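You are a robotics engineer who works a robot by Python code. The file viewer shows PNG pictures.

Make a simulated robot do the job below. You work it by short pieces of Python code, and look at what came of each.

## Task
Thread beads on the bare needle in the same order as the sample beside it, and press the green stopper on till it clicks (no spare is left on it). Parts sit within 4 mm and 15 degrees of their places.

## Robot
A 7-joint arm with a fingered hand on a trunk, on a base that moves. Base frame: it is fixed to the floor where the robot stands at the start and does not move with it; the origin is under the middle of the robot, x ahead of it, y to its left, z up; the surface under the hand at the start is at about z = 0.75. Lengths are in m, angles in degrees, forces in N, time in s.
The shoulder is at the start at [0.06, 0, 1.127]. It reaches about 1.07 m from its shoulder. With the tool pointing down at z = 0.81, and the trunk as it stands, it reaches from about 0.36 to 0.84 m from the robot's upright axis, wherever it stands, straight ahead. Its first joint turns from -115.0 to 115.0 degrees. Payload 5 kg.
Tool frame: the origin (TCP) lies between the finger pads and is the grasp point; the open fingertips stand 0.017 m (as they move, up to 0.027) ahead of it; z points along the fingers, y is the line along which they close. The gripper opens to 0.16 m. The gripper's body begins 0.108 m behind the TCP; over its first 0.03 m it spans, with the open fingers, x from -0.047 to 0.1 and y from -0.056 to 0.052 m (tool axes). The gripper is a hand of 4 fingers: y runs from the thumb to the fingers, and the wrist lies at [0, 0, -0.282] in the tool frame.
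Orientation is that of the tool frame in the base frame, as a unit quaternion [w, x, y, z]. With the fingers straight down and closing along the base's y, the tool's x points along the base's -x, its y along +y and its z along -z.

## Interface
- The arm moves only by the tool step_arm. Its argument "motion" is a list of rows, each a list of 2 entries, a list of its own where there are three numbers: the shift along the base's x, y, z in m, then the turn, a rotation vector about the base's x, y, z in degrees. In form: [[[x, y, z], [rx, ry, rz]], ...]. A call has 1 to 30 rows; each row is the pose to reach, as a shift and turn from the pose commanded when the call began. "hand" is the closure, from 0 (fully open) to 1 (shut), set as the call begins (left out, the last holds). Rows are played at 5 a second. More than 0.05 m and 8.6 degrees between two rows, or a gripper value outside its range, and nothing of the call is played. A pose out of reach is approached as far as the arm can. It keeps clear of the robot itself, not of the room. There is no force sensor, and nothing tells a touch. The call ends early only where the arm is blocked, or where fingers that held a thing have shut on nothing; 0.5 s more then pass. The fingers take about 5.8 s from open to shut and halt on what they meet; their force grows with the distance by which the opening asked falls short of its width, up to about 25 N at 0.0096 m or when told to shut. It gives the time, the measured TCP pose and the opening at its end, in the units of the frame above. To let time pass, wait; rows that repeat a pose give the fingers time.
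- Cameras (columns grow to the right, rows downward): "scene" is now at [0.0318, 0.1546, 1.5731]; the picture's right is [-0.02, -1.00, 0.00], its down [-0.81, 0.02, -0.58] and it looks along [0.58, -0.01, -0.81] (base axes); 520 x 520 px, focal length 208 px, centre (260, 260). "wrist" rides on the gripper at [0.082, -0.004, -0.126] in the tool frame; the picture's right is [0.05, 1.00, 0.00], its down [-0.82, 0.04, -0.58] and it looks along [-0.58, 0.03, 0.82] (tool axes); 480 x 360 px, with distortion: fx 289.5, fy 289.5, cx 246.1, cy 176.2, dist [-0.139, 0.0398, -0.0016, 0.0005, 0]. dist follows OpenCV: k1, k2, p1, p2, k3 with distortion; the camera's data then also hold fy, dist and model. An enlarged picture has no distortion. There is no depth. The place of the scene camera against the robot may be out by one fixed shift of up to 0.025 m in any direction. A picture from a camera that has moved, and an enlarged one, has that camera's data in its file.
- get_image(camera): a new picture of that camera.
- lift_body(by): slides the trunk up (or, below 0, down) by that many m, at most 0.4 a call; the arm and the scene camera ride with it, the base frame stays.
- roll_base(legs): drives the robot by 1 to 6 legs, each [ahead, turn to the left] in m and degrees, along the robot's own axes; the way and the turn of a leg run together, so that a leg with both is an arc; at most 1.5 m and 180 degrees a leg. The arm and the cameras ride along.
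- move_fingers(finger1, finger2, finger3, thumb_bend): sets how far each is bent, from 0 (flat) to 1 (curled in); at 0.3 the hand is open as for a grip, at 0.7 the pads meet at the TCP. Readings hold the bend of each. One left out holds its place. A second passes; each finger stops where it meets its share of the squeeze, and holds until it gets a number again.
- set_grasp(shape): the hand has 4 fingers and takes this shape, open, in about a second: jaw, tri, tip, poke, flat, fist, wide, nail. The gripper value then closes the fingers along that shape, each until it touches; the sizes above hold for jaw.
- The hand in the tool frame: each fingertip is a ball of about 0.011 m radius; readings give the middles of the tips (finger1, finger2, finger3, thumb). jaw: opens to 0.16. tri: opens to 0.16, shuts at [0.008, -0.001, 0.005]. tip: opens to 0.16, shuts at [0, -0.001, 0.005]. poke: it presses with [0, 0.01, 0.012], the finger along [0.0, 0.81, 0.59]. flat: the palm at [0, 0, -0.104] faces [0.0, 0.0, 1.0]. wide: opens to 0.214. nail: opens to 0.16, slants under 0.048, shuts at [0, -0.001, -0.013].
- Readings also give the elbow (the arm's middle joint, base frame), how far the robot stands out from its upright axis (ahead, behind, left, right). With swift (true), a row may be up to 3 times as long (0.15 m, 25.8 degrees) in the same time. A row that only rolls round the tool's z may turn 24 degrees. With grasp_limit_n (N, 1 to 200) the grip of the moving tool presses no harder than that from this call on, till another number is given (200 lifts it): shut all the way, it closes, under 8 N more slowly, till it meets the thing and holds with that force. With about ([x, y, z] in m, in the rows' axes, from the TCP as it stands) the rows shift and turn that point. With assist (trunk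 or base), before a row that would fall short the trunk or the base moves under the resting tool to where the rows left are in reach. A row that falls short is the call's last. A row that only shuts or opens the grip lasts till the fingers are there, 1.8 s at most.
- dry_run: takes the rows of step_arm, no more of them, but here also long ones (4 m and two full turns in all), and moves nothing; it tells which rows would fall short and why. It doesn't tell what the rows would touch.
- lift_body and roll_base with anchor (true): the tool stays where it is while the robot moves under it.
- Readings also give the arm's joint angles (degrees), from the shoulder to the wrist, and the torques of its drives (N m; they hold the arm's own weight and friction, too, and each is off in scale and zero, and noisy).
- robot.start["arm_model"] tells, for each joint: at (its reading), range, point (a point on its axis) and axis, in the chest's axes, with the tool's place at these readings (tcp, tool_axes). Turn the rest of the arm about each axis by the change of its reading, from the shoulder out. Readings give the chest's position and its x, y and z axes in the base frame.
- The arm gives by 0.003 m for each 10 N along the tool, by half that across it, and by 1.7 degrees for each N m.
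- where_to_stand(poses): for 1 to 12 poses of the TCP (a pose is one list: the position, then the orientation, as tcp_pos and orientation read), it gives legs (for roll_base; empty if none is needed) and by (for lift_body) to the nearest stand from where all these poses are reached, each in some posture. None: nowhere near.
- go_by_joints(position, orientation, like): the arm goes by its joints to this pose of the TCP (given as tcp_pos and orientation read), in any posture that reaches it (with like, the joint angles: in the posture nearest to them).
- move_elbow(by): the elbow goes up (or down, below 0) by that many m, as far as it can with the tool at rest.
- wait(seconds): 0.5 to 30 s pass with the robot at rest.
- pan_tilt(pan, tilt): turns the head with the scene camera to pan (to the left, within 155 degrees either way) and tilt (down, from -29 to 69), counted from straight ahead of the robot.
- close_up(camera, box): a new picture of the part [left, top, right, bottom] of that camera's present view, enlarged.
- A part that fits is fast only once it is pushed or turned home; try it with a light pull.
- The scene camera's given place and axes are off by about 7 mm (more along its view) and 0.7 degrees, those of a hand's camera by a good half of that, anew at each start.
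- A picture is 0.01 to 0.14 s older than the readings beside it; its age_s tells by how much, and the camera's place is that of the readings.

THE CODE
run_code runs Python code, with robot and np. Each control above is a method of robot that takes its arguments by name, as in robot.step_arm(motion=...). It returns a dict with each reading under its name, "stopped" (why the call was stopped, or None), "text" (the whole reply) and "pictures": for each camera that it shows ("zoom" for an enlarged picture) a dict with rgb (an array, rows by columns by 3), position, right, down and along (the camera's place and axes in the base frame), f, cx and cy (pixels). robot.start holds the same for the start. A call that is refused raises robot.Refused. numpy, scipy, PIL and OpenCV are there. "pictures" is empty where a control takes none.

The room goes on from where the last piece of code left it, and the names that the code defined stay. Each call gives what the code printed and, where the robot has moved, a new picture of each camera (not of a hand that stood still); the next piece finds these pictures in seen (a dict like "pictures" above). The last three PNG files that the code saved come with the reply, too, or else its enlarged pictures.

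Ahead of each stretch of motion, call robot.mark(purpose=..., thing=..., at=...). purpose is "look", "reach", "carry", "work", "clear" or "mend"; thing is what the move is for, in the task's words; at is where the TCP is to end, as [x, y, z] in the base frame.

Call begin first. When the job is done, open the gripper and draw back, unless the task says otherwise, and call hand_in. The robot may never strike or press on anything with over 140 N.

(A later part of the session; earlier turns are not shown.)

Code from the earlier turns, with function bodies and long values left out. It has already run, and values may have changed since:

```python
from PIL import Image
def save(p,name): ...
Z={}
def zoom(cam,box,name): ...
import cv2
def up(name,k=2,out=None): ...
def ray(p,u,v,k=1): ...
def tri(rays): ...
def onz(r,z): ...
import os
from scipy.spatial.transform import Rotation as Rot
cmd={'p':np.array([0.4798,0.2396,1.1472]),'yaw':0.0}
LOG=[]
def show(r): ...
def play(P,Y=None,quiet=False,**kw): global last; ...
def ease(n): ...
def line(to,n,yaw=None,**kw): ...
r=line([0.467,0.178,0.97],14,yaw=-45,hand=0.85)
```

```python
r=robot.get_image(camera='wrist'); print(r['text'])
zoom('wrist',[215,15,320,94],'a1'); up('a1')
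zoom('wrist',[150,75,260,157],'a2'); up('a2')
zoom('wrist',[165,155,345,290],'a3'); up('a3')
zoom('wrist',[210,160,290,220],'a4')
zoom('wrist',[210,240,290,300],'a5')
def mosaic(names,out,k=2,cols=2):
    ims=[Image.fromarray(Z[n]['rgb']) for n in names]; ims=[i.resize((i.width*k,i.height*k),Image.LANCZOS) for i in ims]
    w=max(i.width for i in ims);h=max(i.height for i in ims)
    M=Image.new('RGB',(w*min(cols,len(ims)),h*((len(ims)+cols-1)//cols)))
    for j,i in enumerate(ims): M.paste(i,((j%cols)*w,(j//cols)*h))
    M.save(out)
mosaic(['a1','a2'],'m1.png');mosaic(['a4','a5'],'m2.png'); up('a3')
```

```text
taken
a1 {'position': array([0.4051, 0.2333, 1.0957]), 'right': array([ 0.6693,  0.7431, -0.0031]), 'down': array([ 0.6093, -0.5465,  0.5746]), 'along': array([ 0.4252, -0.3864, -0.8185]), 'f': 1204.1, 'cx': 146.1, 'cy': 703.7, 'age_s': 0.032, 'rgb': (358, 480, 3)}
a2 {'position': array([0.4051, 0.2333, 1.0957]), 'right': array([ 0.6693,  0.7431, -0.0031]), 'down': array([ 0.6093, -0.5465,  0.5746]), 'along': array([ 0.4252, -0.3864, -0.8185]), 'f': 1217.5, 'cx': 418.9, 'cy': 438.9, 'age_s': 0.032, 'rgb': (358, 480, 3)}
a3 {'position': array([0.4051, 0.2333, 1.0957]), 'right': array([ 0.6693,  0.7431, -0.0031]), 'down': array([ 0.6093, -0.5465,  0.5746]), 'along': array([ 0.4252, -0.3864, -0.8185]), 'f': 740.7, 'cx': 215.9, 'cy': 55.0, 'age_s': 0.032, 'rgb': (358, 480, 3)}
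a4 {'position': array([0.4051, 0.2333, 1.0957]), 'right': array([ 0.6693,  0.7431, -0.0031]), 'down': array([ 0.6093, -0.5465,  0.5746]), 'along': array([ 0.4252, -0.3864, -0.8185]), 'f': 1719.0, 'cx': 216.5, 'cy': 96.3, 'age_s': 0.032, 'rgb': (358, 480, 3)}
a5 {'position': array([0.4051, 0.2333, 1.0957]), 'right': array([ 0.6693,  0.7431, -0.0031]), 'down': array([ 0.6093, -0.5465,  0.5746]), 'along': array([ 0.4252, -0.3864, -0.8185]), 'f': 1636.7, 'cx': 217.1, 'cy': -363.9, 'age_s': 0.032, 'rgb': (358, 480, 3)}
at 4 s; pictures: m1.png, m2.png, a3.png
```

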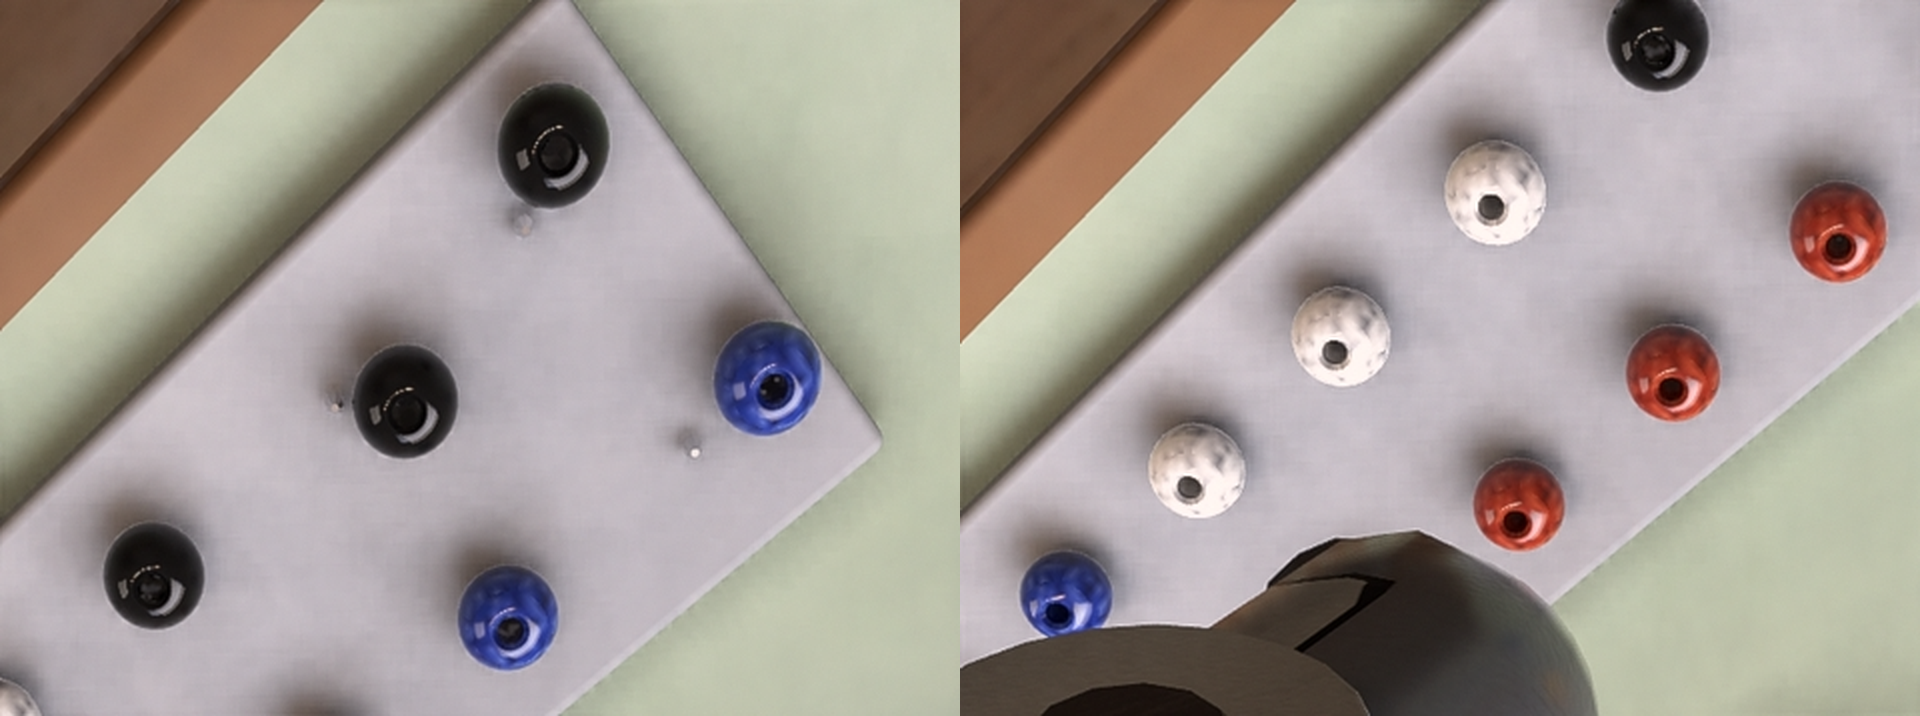

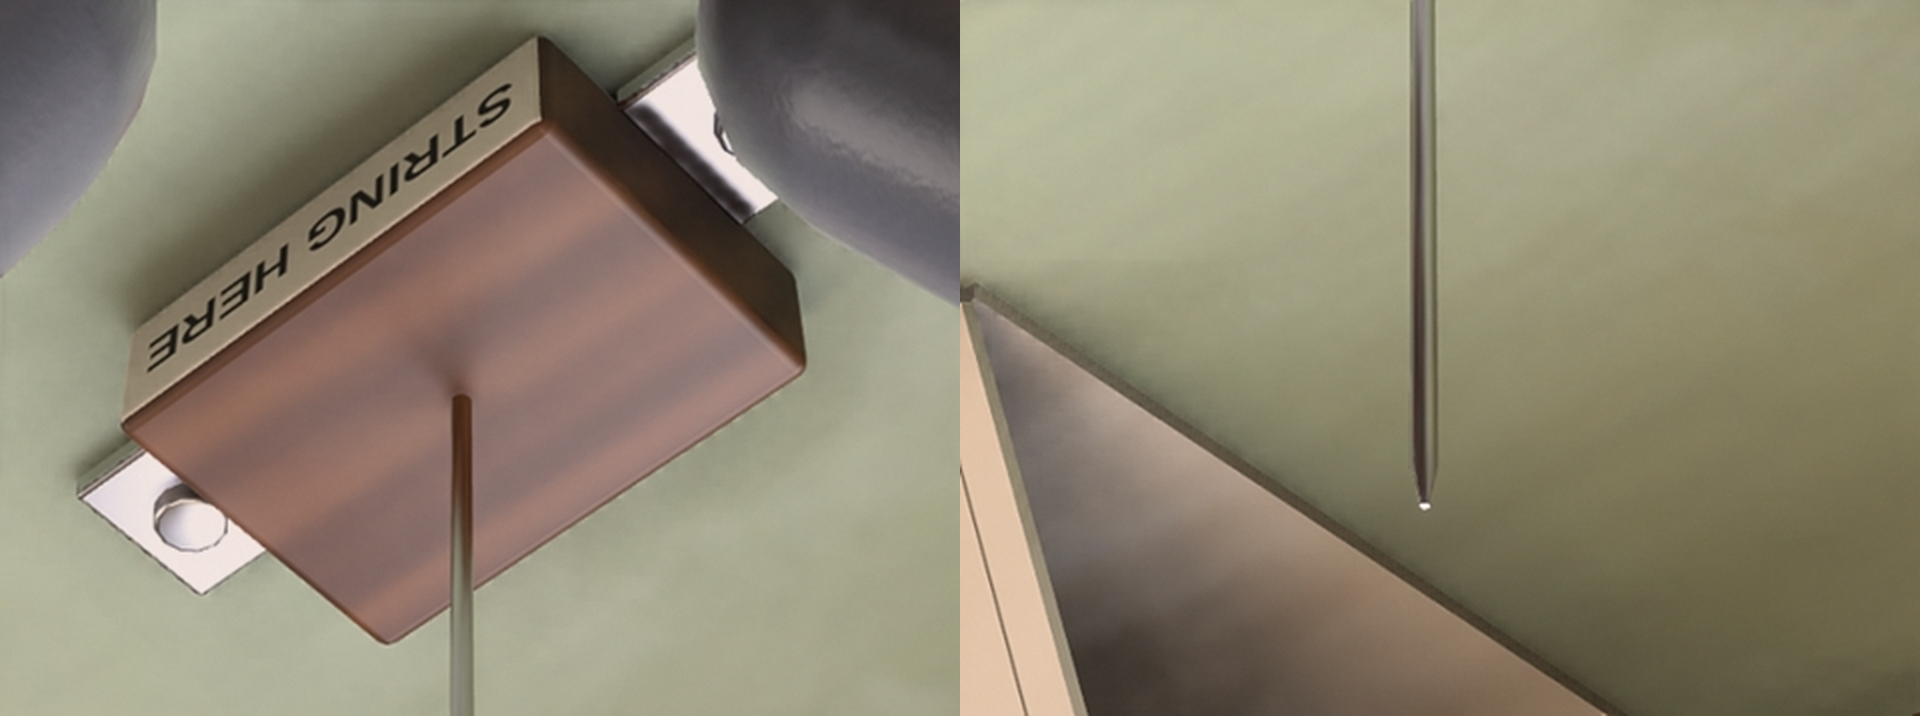

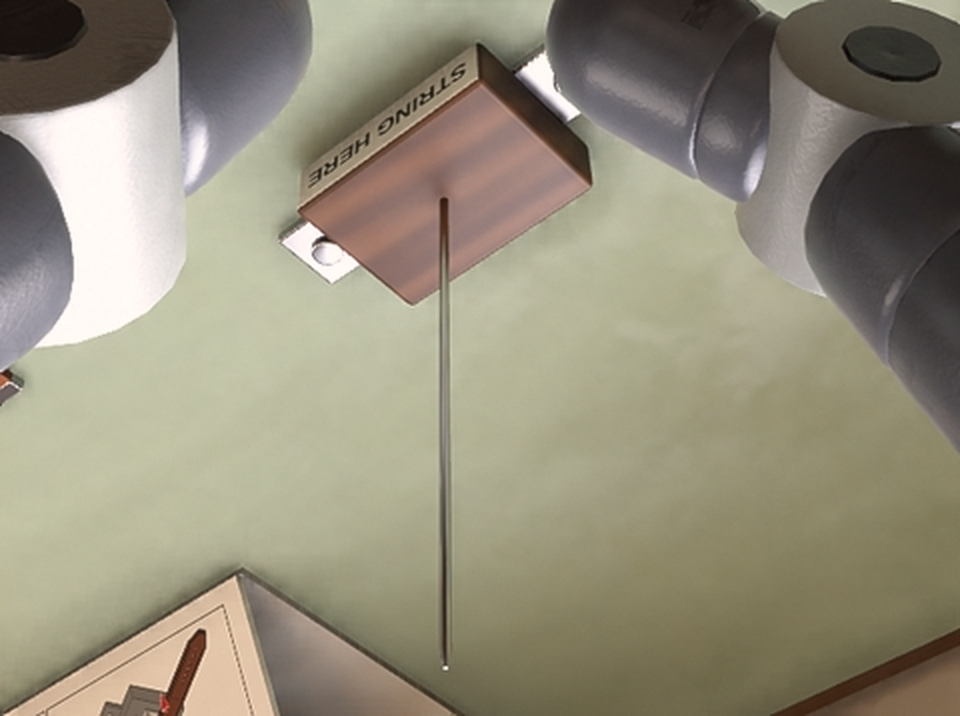

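```python
from scipy.ndimage import map_coordinates, gaussian_filter
from scipy.optimize import least_squares
def zoom(cam,box,name):
    r=robot.close_up(camera=cam,box=[float(b) for b in box])
    p=r['pictures']['zoom']; Z[name]=p
    return p
def camR(p):
    M=np.array([p['right'],p['down'],p['along']]).T
    U,_,Vt=np.linalg.svd(M); return U@Vt
def pix2c(p,uv):
    uv=np.atleast_2d(uv); d=np.c_[(uv[:,0]-p['cx'])/p['f'],(uv[:,1]-p['cy'])/p['f'],np.ones(len(uv))]
    return d/np.linalg.norm(d,axis=1)[:,None]
def c2pix(p,d):
    d=np.asarray(d); x=d[...,0]/d[...,2]; y=d[...,1]/d[...,2]
    if 'dist' in p:
        k1,k2,p1,p2,k3=p['dist']; r2=x*x+y*y; f=1+k1*r2+k2*r2*r2
        x,y=x*f+2*p1*x*y+p2*(r2+2*x*x),y*f+p1*(r2+2*y*y)+2*p2*x*y
    return np.stack([x*p['f']+p['cx'],y*p['f']+p['cy']],-1)
def basis(a):
    e1=np.cross([0,1,0],a);e1/=np.linalg.norm(e1);return e1,np.cross(a,e1)
def fitsphere(p,a,al,w=(0.25,0.1,0.06),arcs=None,fix=False):
    im=gaussian_filter(p['rgb'].astype(float),(0.8,0.8,0)); H,W=im.shape[:2]
    th=np.radians(np.arange(0,360,2.0))
    if arcs: th=np.concatenate([np.radians(np.arange(s,e,1.5)) for s,e in arcs])
    a=np.array(a,float);a/=np.linalg.norm(a); rng=np.random.default_rng(0)
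    for ww in w:
        e1,e2=basis(a); s=al*np.linspace(1-ww,1+ww,121)
        D=np.cos(s)[None,:,None]*a+np.sin(s)[None,:,None]*(np.cos(th)[:,None,None]*e1+np.sin(th)[:,None,None]*e2)
        uv=c2pix(p,D); ok=(uv[...,0].min(1)>1)&(uv[...,0].max(1)<W-2)&(uv[...,1].min(1)>1)&(uv[...,1].max(1)<H-2)
        v=np.stack([map_coordinates(im[...,c],[uv[...,1],uv[...,0]],order=3,mode='nearest') for c in range(3)],-1)
        g=np.linalg.norm(np.gradient(v,axis=1),axis=2); j=g.argmax(1); ok&=(j>0)&(j<120)
        E=D[np.arange(len(th)),j][ok]
        best=None
        for it in range(300):
            try: n=np.linalg.solve(E[rng.choice(len(E),3,replace=False)],np.ones(3))
            except Exception: continue
            nn=np.linalg.norm(n)
            if nn<=1: continue
            a2=np.arccos(1/nn)
            if abs(a2/al-1)>(0.05 if fix else 0.2): continue
            res=(np.arccos(np.clip(E@n/nn,-1,1))-a2)*p['f']; sc=np.exp(-res**2/1.0).sum()
            if best is None or sc>best[0]: best=(sc,n/nn,a2)
        if best: a=best[1]; al=al if fix else best[2]
        e1,e2=basis(a)
        def F(x):
            b=a+x[0]*e1/p['f']+x[1]*e2/p['f'];b/=np.linalg.norm(b)
            return (np.arccos(np.clip(E@b,-1,1))-al)*p['f']-(0 if fix else x[2])
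        o=least_squares(F,np.zeros(3),loss='cauchy',f_scale=0.5); x=o.x
        a=a+x[0]*e1/p['f']+x[1]*e2/p['f'];a/=np.linalg.norm(a); al+=0 if fix else x[2]/p['f']
    return dict(a=a,al=al,inl=float((abs(o.fun)<1).sum()/len(th)),E=c2pix(p,E))
def overlay(p,fits=(),pts=(),k=2):
    im=cv2.resize(p['rgb'],None,fx=k,fy=k,interpolation=cv2.INTER_CUBIC)
    T=lambda q:(int(round((q[0]+.5)*k-.5)),int(round((q[1]+.5)*k-.5)))
    for f in fits:
        e1,e2=basis(f['a']);th=np.radians(np.arange(0,360,6.))
        for q in c2pix(p,np.cos(f['al'])*f['a']+np.sin(f['al'])*(np.cos(th)[:,None]*e1+np.sin(th)[:,None]*e2)): cv2.circle(im,T(q),1,(0,255,255),-1)
        cv2.drawMarker(im,T(c2pix(p,f['a'])),(0,255,255),0,8,1)
    for q in pts: cv2.drawMarker(im,T(q),(255,0,255),0,12,1)
    return im
OBS=[] # (pic, name, dir, halfangle)
def addbead(pic,name,u,v,rad,k=2):
    p=Z[pic];a=pix2c(p,[u/k,v/k])[0]; al=np.arccos(a@pix2c(p,[(u+rad)/k,v/k])[0])
    f=fitsphere(p,a,al); OBS.append((pic,name,f['a'],f['al']))
    print(pic,name,round(f['inl'],2),p['position']+camR(p)@f['a']*0.007/np.sin(f['al'])); return f
def addpt(pic,name,u,v,k=2):
    OBS.append((pic,name,pix2c(Z[pic],[(u+.5)/k-.5,(v+.5)/k-.5])[0],None))
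L={'w2':[('blue3',412,252,48),('wh3',617,263,48),('wh2',826,276,47),('amb2',457,502,46),('amb1',657,513,45),('red3',856,526,44)],
'w3':[('wh1',97,249,49),('bk3',313,260,47),('bk2',586,319,46),('bk1',811,252,46),('red2',118,513,45),('red1',328,526,45),('blue2',536,538,44),('blue1',826,544,44)],
'a1':[('bk1',553,145,56),('bk2',405,401,52),('bk3',153,575,50),('blue1',768,378,54),('blue2',508,617,50)],
'a2':[('wh1',535,192,50),('wh2',380,336,49),('wh3',237,470,48),('blue3',106,595,46),('red1',878,232,48),('red2',713,372,47),('red3',559,504,45)]}
ims=[]
for pic,l in L.items(): ims.append(overlay(Z[pic],[addbead(pic,*b) for b in l]))
Image.fromarray(np.vstack([np.hstack(ims[:2]),np.hstack(ims[2:])])).save('o.png')
addpt('w4','tip',180,649.5);addpt('w4','base',504,232);addpt('a5','tip',464.5,506);addpt('a4','base',461,401)
for n in sorted(set(o[1] for o in OBS)):
    rs=[(Z[o[0]]['position'],camR(Z[o[0]])@o[2]) for o in OBS if o[1]==n]
    if len(rs)>1: print(n,tri(rs))
```

```text
w2 blue3 1.0 [0.4652 0.0198 0.7471]
w2 wh3 0.99 [0.4625 0.0588 0.7656]
w2 wh2 0.99 [0.4627 0.0905 0.7649]
w2 amb2 0.97 [0.502  0.019  0.7467]
w2 amb1 0.98 [0.5022 0.0519 0.7461]
w2 red3 1.0 [0.5025 0.0848 0.7455]
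w3 wh1 0.99 [0.4628 0.1225 0.7651]
w3 bk3 1.0 [0.4651 0.151  0.7462]
w3 bk2 1.0 [0.4711 0.1924 0.7461]
w3 bk1 1.0 [0.4603 0.2265 0.7452]
w3 red2 1.0 [0.5028 0.1179 0.7453]
w3 red1 1.0 [0.5028 0.1512 0.7458]
w3 blue2 1.0 [0.5028 0.1844 0.7465]
w3 blue1 0.99 [0.5012 0.2304 0.7465]
a1 bk1 1.0 [0.4596 0.2273 0.7534]
a1 bk2 1.0 [0.4706 0.1932 0.7523]
a1 bk3 1.0 [0.4647 0.1519 0.7519]
a1 blue1 1.0 [0.5004 0.2312 0.7534]
a1 blue2 1.0 [0.5022 0.1853 0.7525]
a2 wh1 0.99 [0.4627 0.1234 0.7643]
a2 wh2 1.0 [0.4624 0.0917 0.7645]
a2 wh3 0.99 [0.4623 0.0599 0.7644]
a2 blue3 0.82 [0.4647 0.0208 0.7519]
a2 red1 1.0 [0.5022 0.1521 0.7519]
a2 red2 1.0 [0.5022 0.1188 0.7513]
a2 red3 1.0 [0.5021 0.0857 0.751 ]
base (array([0.6031, 0.0579, 0.7635]), [np.float64(0.00015618317085841447), np.float64(0.00015618317085857683)])
bk1 (array([0.4585, 0.227 , 0.7599]), [np.float64(0.00034769526230859577), np.float64(0.0003476952623085006)])
bk2 (array([0.4702, 0.1932, 0.7536]), [np.float64(0.00026822606483711467), np.float64(0.0002682260648370658)])
bk3 (array([0.4644, 0.1521, 0.7529]), [np.float64(0.00012789729399808778), np.float64(0.00012789729399803086)])
blue1 (array([0.4982, 0.2309, 0.7615]), [np.float64(0.0003539786736958086), np.float64(0.00035397867369586425)])
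blue2 (array([0.5009, 0.1856, 0.7567]), [np.float64(0.00029455543092995974), np.float64(0.00029455543092989377)])
blue3 (array([0.4639, 0.0236, 0.7565]), [np.float64(3.8081399812428495e-05), np.float64(3.8081399812255247e-05)])
red1 (array([0.5008, 0.153 , 0.7565]), [np.float64(0.00021394456024661796), np.float64(0.0002139445602465558)])
red2 (array([0.5007, 0.1204, 0.7561]), [np.float64(0.00014456369306769157), np.float64(0.00014456369306772298)])
red3 (array([0.5004, 0.088 , 0.7565]), [np.float64(0.00013105871245438388), np.float64(0.000131058712454497)])
tip (array([0.6028, 0.0581, 0.9156]), [np.float64(6.440234480199422e-05), np.float64(6.440234480204149e-05)])
wh1 (array([0.4642, 0.1203, 0.755 ]), [np.float64(6.181599131556195e-05), np.float64(6.181599131547468e-05)])
wh2 (array([0.464 , 0.0878, 0.7555]), [np.float64(3.2611430821119614e-05), np.float64(3.2611430821233116e-05)])
wh3 (array([0.4637, 0.0556, 0.7561]), [np.float64(2.9047991063824066e-06), np.float64(2.904799106343685e-06)])
at 4 s; pictures: o.png
```

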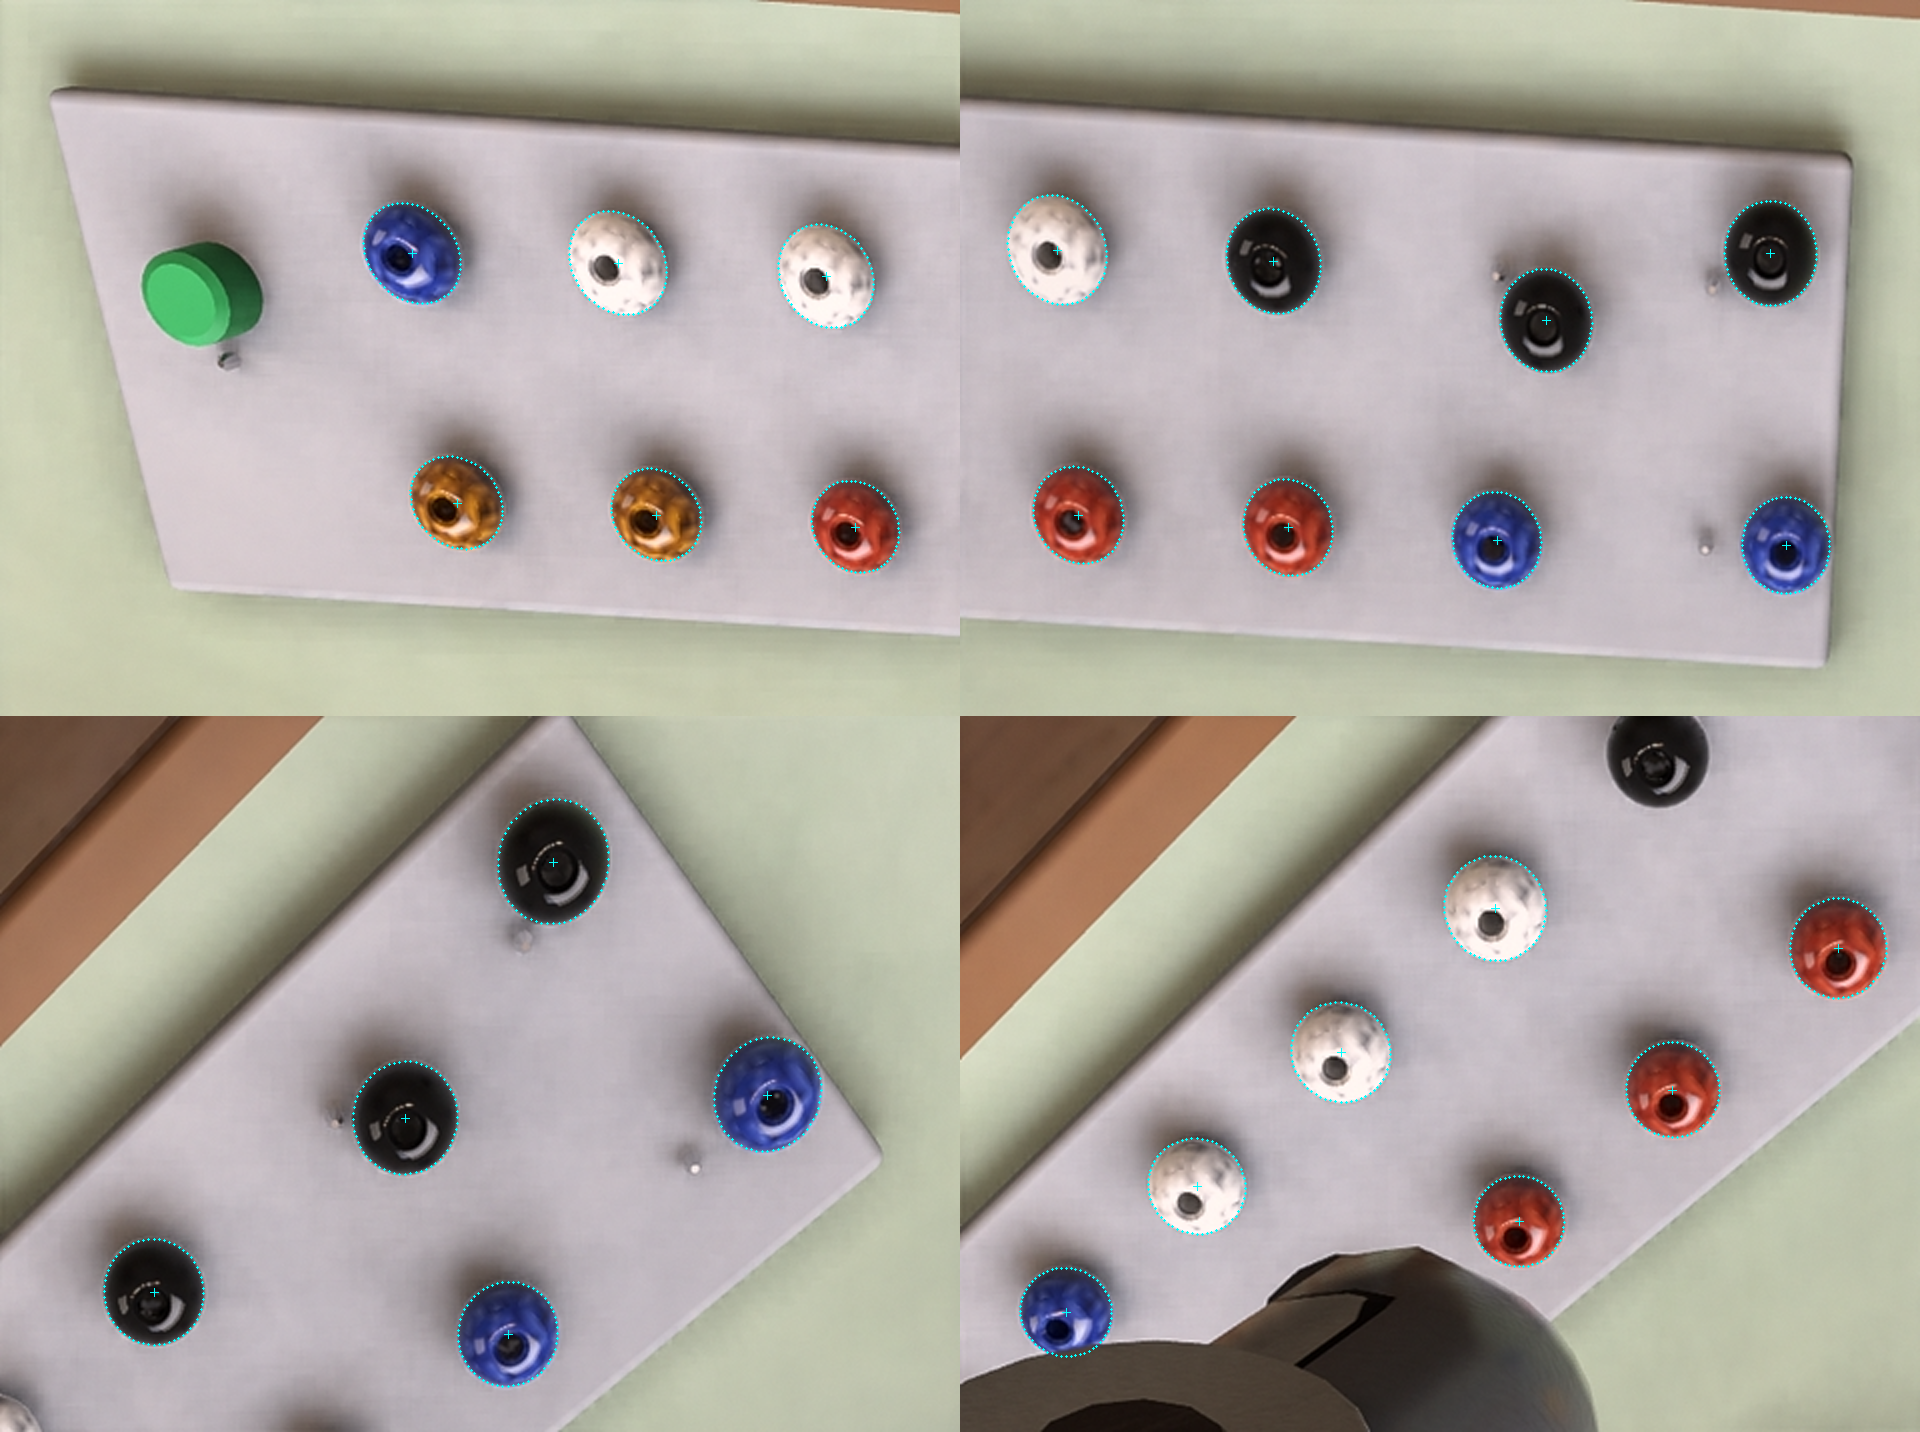

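```python
r=robot.wait(seconds=0.5); show(r); print(r['pictures'].keys())
def Rq(q): return Rot.from_quat([q[1],q[2],q[3],q[0]]).as_matrix()
pf=zoom('wrist',[165,105,325,225],'f1')
print(pf['position'])
for rr,p in [(robot.start,Z['w2']),(r,pf)]:
    R=Rq(rr['orientation']); print(R.T@(p['position']-rr['tcp_pos'])); print(R.T@camR(p))
R=Rq(r['orientation']); tc=R.T@(pf['position']-r['tcp_pos']); Rc=R.T@camR(pf)
fs=[]
for c,rad in [(r['fingertips'][1],0.011),(r['fingertips'][3],0.0127)]:
    d=Rc.T@(np.array(c)-tc); fs.append(dict(a=d/np.linalg.norm(d),al=np.arcsin(rad/np.linalg.norm(d))))
Image.fromarray(overlay(pf,fs,k=3)).save('o.png')
ps=zoom('scene',[205,200,292,287],'s3'); up('s3',3)
```

```text
t 4.7 tcp [0.4662, 0.1784, 0.9722] q [-0.001, 0.381, 0.924, -0.001] open 0.0257 stopped None
 cmd [0.467 0.178 0.97 ] -45.0 tips [-0.0001, 0.0231, 0.006] [0.0008, -0.0252, 0.0038] J [-19.4, 14.0, 4.7, 119.3, -16.0, 54.9, -34.7] chest [0.0007, -0.0008, 1.1268]
dict_keys([])
[0.4052 0.2334 1.0956]
[ 0.0827 -0.0052 -0.1262]
[[ 0.052  -0.8165 -0.5751]
 [ 0.9986  0.0421  0.0306]
 [-0.0008 -0.5759  0.8175]]
[ 0.0822 -0.0043 -0.1233]
[[ 0.0498 -0.8166 -0.5751]
 [ 0.9988  0.0409  0.0284]
 [ 0.0004 -0.5758  0.8176]]
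at 5 s; pictures: scene, wrist, o.png, s3.png
```

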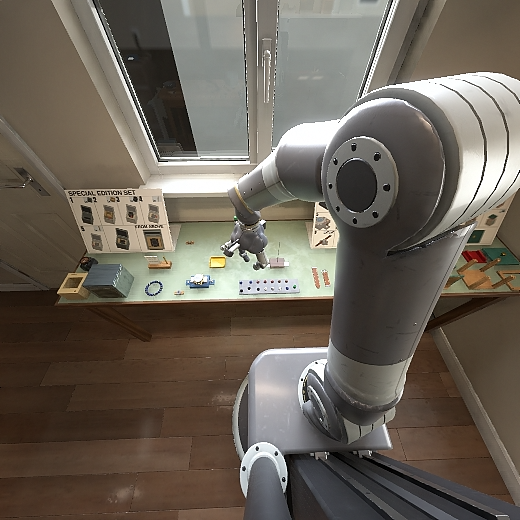

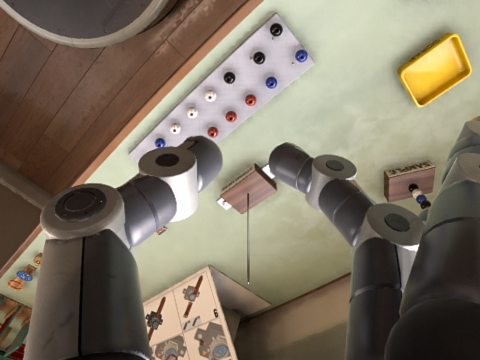

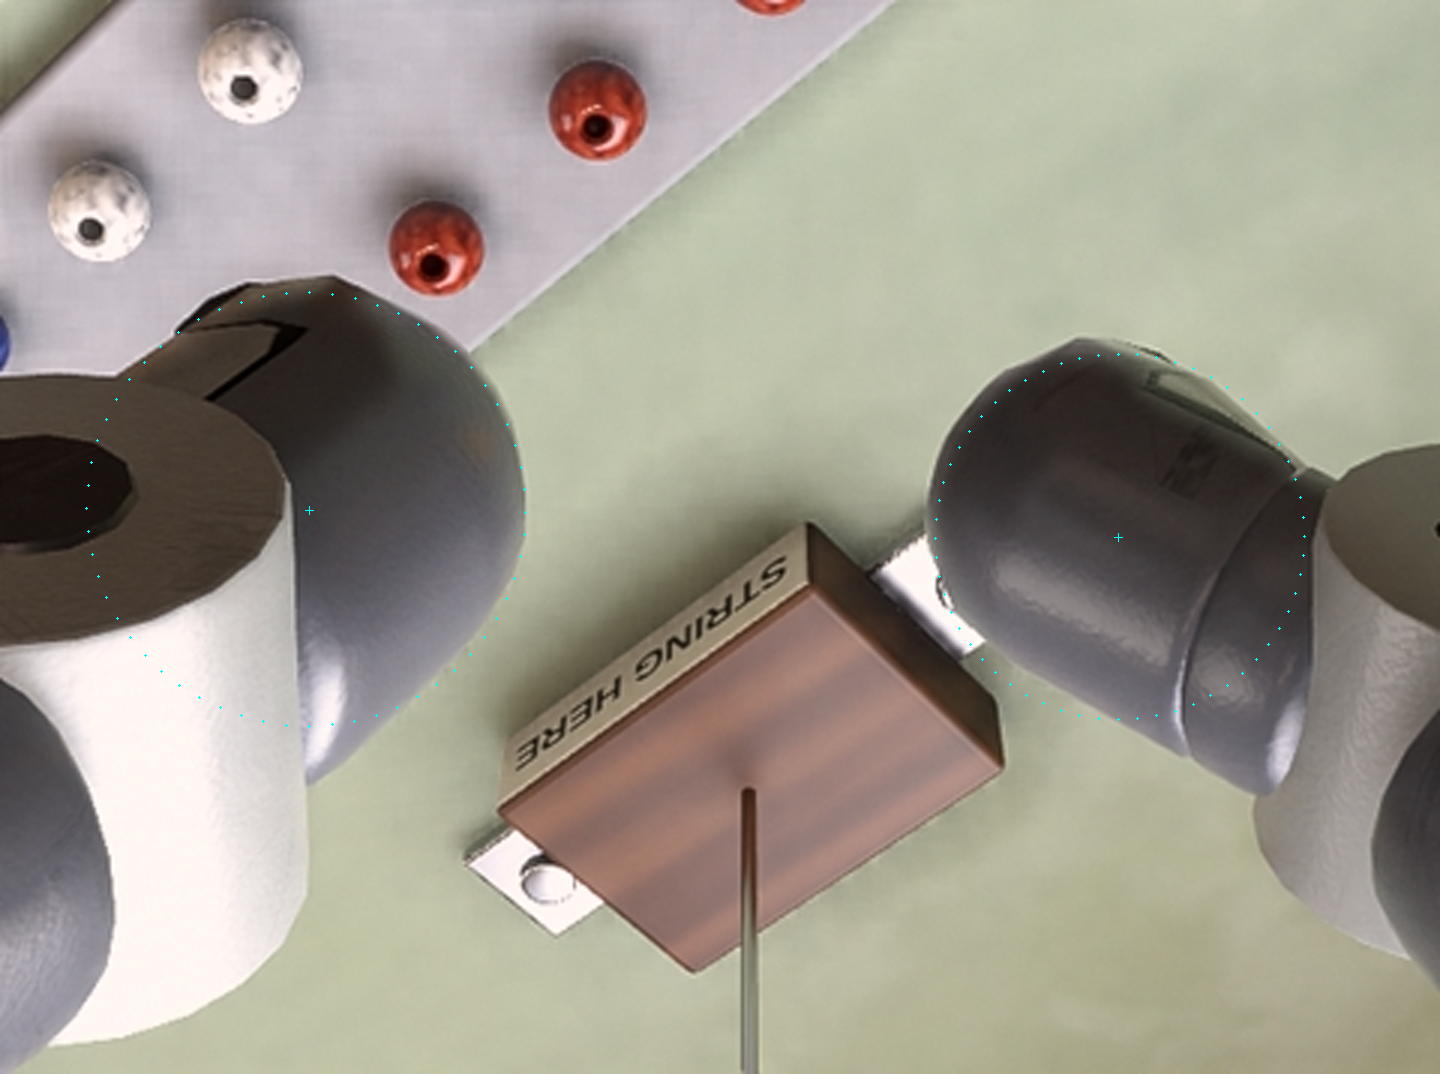

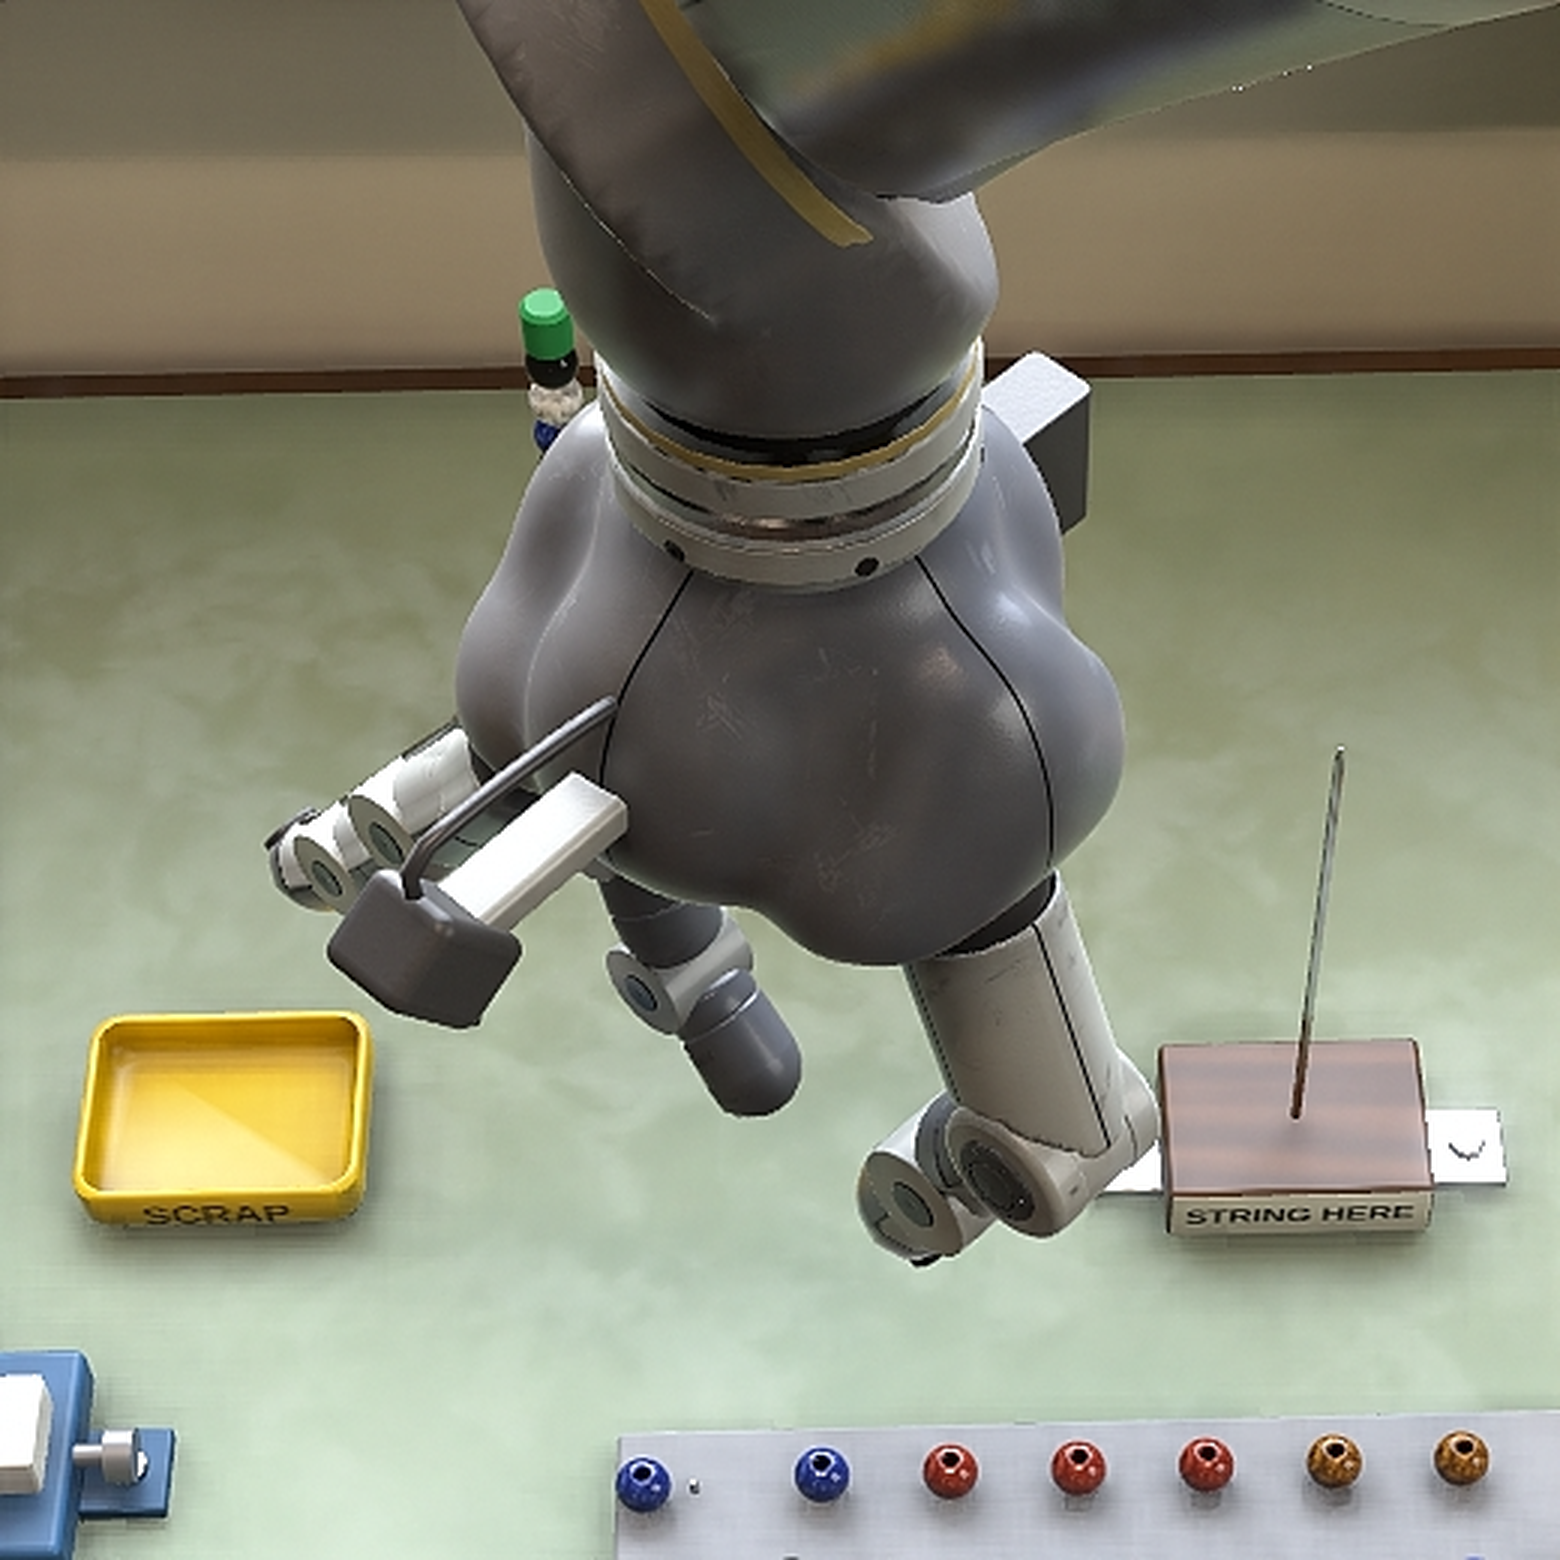

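```python
VIEW={'w':robot.start,'a':r}
r=line([0.4640,0.1545,0.802],9)
print(r['pictures']['wrist']['position'])
R=Rq(r['orientation']);p=zoom('wrist',[165,75,325,195],'b0'); print(p['position'],R.T@(p['position']-r['tcp_pos'])); print(R.T@camR(p)); up('b0',3)
VIEW['b']=r
```

```text
t 7.0 tcp [0.463, 0.1541, 0.8017] q [-0.001, 0.381, 0.924, -0.001] open 0.0257 stopped None
 cmd [0.464  0.1545 0.802 ] -45.0 tips [-0.0001, 0.0231, 0.006] [0.0008, -0.0252, 0.0038] J [-18.0, 32.9, 3.3, 124.2, -11.2, 26.8, -27.2] chest [0.0008, -0.0007, 1.1268]
Traceback (most recent call last):
  File "code10", line 3, in <module>
    print(r['pictures']['wrist']['position'])
          ~~~~~~~~~~~~~^^^^^^^^^
KeyError: 'wrist'
at 7 s; pictures: scene, wrist
```

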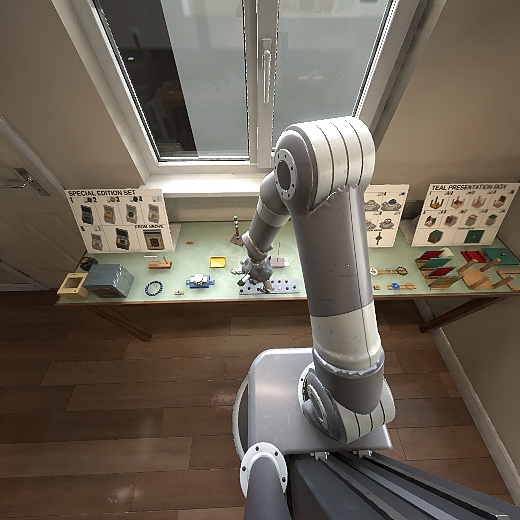

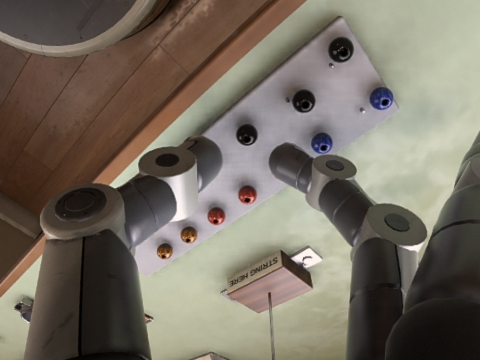

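```python
VIEW['b']=r
R=Rq(r['orientation']);p=seen['wrist']; print(p['position'],R.T@(p['position']-r['tcp_pos'])); print(R.T@camR(p))
def zoomat(u,v,name,cam='wrist',w=80):
    h=w*0.75 if cam=='wrist' else w
    W,H=(480,360) if cam=='wrist' else (520,520)
    l=int(np.clip(round(u-w/2),0,W-w));t=int(np.clip(round(v-h/2),0,H-h))
    return zoom(cam,[l,t,l+w,t+h],name)
B0={}
for o in OBS:
    if o[3] is not None and o[0][0]=='w': B0[o[1]]=onz((Z[o[0]]['position'],camR(Z[o[0]])@o[2]),0.763)
def measure(view,n,X,full,rad=0.007,arcs=None):
    d=camR(full).T@(X-full['position']); u,v=c2pix(full,d); pic=view+'_'+n; p=zoomat(u,v,pic)
    f=fitsphere(p,d,np.arcsin(rad/np.linalg.norm(d)),w=(0.4,0.15,0.06),arcs=arcs)
    print(pic,round(f['inl'],2),p['position']+camR(p)@f['a']*0.007/np.sin(f['al']))
    if f['inl']>0.5: OBS.append((pic,n,f['a'],f['al']))
    return overlay(p,[f],k=1)
def grid(ims,out,cols=3):
    h=max(i.shape[0] for i in ims);w=max(i.shape[1] for i in ims)
    M=np.zeros((h*((len(ims)+cols-1)//cols),w*min(cols,len(ims)),3),np.uint8)
    for j,i in enumerate(ims): M[(j//cols)*h:(j//cols)*h+i.shape[0],(j%cols)*w:(j%cols)*w+i.shape[1]]=i
    Image.fromarray(M).save(out)
ims=[measure('b',n,B0[n],seen['wrist']) for n in ['bk1','bk2','bk3','blue1','blue2','red2','red3','amb1','amb2']]
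grid(ims,'o.png')
zoomat(270,285,'b_base',w=100); up('b_base')
```

```text
[0.4009 0.2085 0.927 ] [ 0.0825 -0.0055 -0.1252]
[[ 0.0497 -0.8169 -0.5746]
 [ 0.9988  0.0414  0.0276]
 [ 0.0012 -0.5753  0.8179]]
b_bk1 0.92 [0.4587 0.2261 0.7607]
b_bk2 0.93 [0.4695 0.1926 0.7605]
b_bk3 0.94 [0.4635 0.1519 0.7605]
b_blue1 0.86 [0.4989 0.2299 0.7611]
b_blue2 0.84 [0.5008 0.1847 0.7603]
b_red2 0.83 [0.5005 0.1194 0.7601]
b_red3 0.86 [0.4993 0.088  0.7615]
b_amb1 0.8 [0.4999 0.0546 0.7603]
b_amb2 0.84 [0.5    0.0217 0.7599]
at 7 s; pictures: o.png, b_base.png
```

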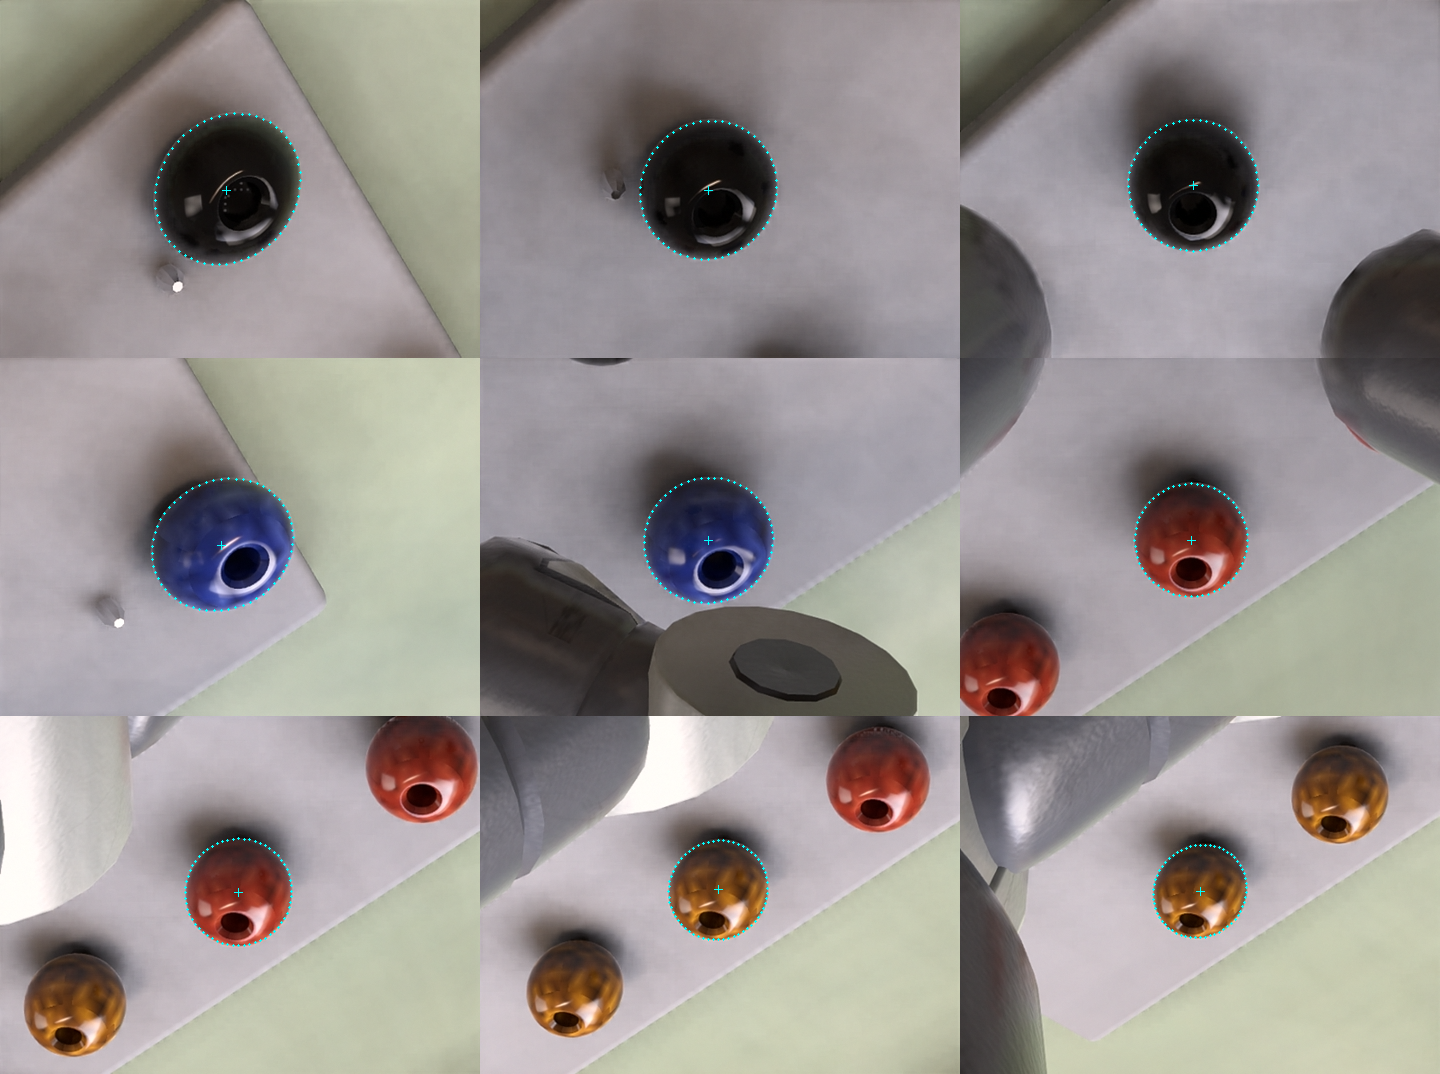

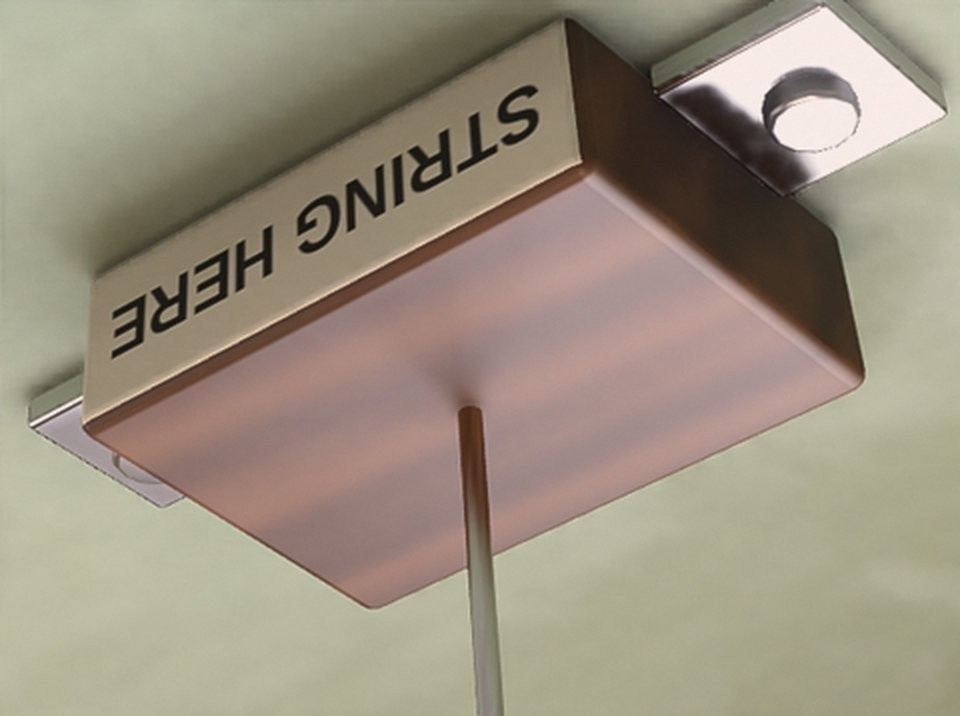

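```python
addpt('b_base','base',470,412)
def BA(prior_R=0.00002,verbose=True):
    views=sorted(set(vname(o[0]) for o in OBS)); beads=sorted(B0)
    pic={vname(o[0]):Z[o[0]] for o in OBS}
    nv=len(views)
    def unpack(x):
        S={'he':x[:6],'zb':0.762+x[6],'R':0.007+x[7],'bias':x[8]*1000,'biasw':x[9]*1000}
        S['base']=np.array([0.602,0.059,0.77])+x[10:13];S['tip']=np.array([0.602,0.059,0.92])+np.r_[x[10:12],x[13]]
        i=14;S['cam']={}
        for v in views:
            p=pic[v];R0=camR(p);S['cam'][v]=(p['position']+R0@x[:3]+x[i:i+3],Rot.from_rotvec(x[i+3:i+6]).as_matrix()@R0@Rot.from_rotvec(x[3:6]).as_matrix(),x[i:i+6]);i+=6
        for b in beads: S[b]=np.r_[B0[b][:2]+x[i:i+2],S['zb']];i+=2
        return S
    def F(x):
        S=unpack(x);res=[x[:3]/0.002,x[3:6]/0.006,[x[7]/prior_R]]
        for v in views: res+=[S['cam'][v][2][:3]/0.0008,S['cam'][v][2][3:]/0.001]
        for pc,n,a,al in OBS:
            c,R,_=S['cam'][vname(pc)];d=R.T@(S[n]-c);D=np.linalg.norm(d);f=Z[pc]['f']
            res.append((d/D-a)*f/(0.25 if al else 0.5))
            if al: res.append([((np.arcsin(S['R']/D)-al)*f/a[2]**1.5+(S['biasw'] if n[:2]=='wh' else S['bias']))/0.15])
        return np.concatenate(res)
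    o=least_squares(F,np.zeros(14+6*nv+2*len(beads)),x_scale=0.001,loss='soft_l1');S=unpack(o.x)
    if verbose:
        sd=np.sqrt(np.diag(np.linalg.inv(o.jac.T@o.jac)))
        print('rms',o.fun.std(),'sd',sd[:14])
        for k,v in S.items():
            if k!='cam':print(k,v)
        for v in views:
            c,R,e=S['cam'][v];rr=VIEW[v];Rt=Rq(rr['orientation']);print(v,c,e,'cam in tool',Rt.T@(c-rr['tcp_pos']))
    return S
vname=lambda s:s.split('_')[0] if '_' in s else s[0]
S=BA()
for a,b,n in [('bk3','blue3',4),('blue2','amb2',5),('bk3','red1',1),('wh1','red2',1),('tip','base',1)]: print(a,b,np.linalg.norm(S[a]-S[b])/n)
```

```text
rms 0.3796600971383594 sd [0.0013 0.0015 0.0018 0.0015 0.0036 0.0049 0.0023 0.     0.0001 0.0001 0.0018 0.0019 0.0023 0.0022]
he [ 0.0006 -0.0003 -0.0002 -0.002  -0.001  -0.0003]
zb 0.7621348784171451
R 0.006992271102047518
bias -0.6792374356079742
biasw 0.22781529100495923
base [0.6018 0.059  0.7676]
tip [0.6018 0.059  0.9178]
amb1 [0.4994 0.0573 0.7621]
amb2 [0.4992 0.0252 0.7621]
bk1 [0.4587 0.2268 0.7621]
bk2 [0.4692 0.1937 0.7621]
bk3 [0.4634 0.1535 0.7621]
blue1 [0.4985 0.2306 0.7621]
blue2 [0.5001 0.1859 0.7621]
blue3 [0.4635 0.0259 0.7621]
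red1 [0.4999 0.1537 0.7621]
red2 [0.4998 0.1215 0.7621]
red3 [0.4995 0.0895 0.7621]
wh1 [0.4636 0.1218 0.7621]
wh2 [0.4634 0.0897 0.7621]
wh3 [0.4632 0.0576 0.7621]
a [0.4052 0.2335 1.0961] [-0.0001 -0.0005  0.0004 -0.0003 -0.0001  0.0001] cam in tool [ 0.0822 -0.0042 -0.1238]
b [0.4014 0.2097 0.9264] [ 0.0003  0.0005 -0.0006  0.0001 -0.0002  0.0004] cam in tool [ 0.0831 -0.0043 -0.1246]
w [0.3963 0.235  1.2733] [-0.0001 -0.      0.0001 -0.      0.0003 -0.0006] cam in tool [ 0.0832 -0.0046 -0.1262]
bk3 blue3 0.031913087415402115
blue2 amb2 0.03213957526809646
bk3 red1 0.036511146076064635
wh1 red2 0.03621754040199928
tip base 0.15018172316791523
at 7 s; pictures: none, as the robot has not moved
```

```python
Rc=np.mean([Rq(VIEW[v]['orientation']).T@S['cam'][v][1] for v in 'wab'],0);U,_,Vt=np.linalg.svd(Rc);Rc=U@Vt
tc=np.array([0.0828,-0.0044,-0.125])
def sph(c,rad,tc_=None):
    d=Rc.T@(np.array(c)-(tc if tc_ is None else tc_)); return dict(a=d/np.linalg.norm(d),al=np.arcsin(rad/np.linalg.norm(d)))
p0=robot.start['pictures']['wrist']
im=overlay(p0,[sph([0.03,0.091,0.006],0.011),sph([0,0.091,0.006],0.011),sph([-0.03,0.091,0.006],0.011),sph([0,-0.0927,0.004],0.0127)],k=8)
a=im[120*8:190*8,40*8:120*8];b=im[90*8:230*8,360*8:460*8]
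grid([a,b],'o.png')
Image.fromarray(overlay(Z['b0'],[sph([0,0.0238,0.006],0.011),sph([0,-0.0255,0.004],0.0127)],k=3)).save('o2.png')
```

```text
Traceback (most recent call last):
  File "code13", line 9, in <module>
    Image.fromarray(overlay(Z['b0'],[sph([0,0.0238,0.006],0.011),sph([0,-0.0255,0.004],0.0127)],k=3)).save('o2.png')
                            ~^^^^^^
KeyError: 'b0'
at 7 s; pictures: o.png
```

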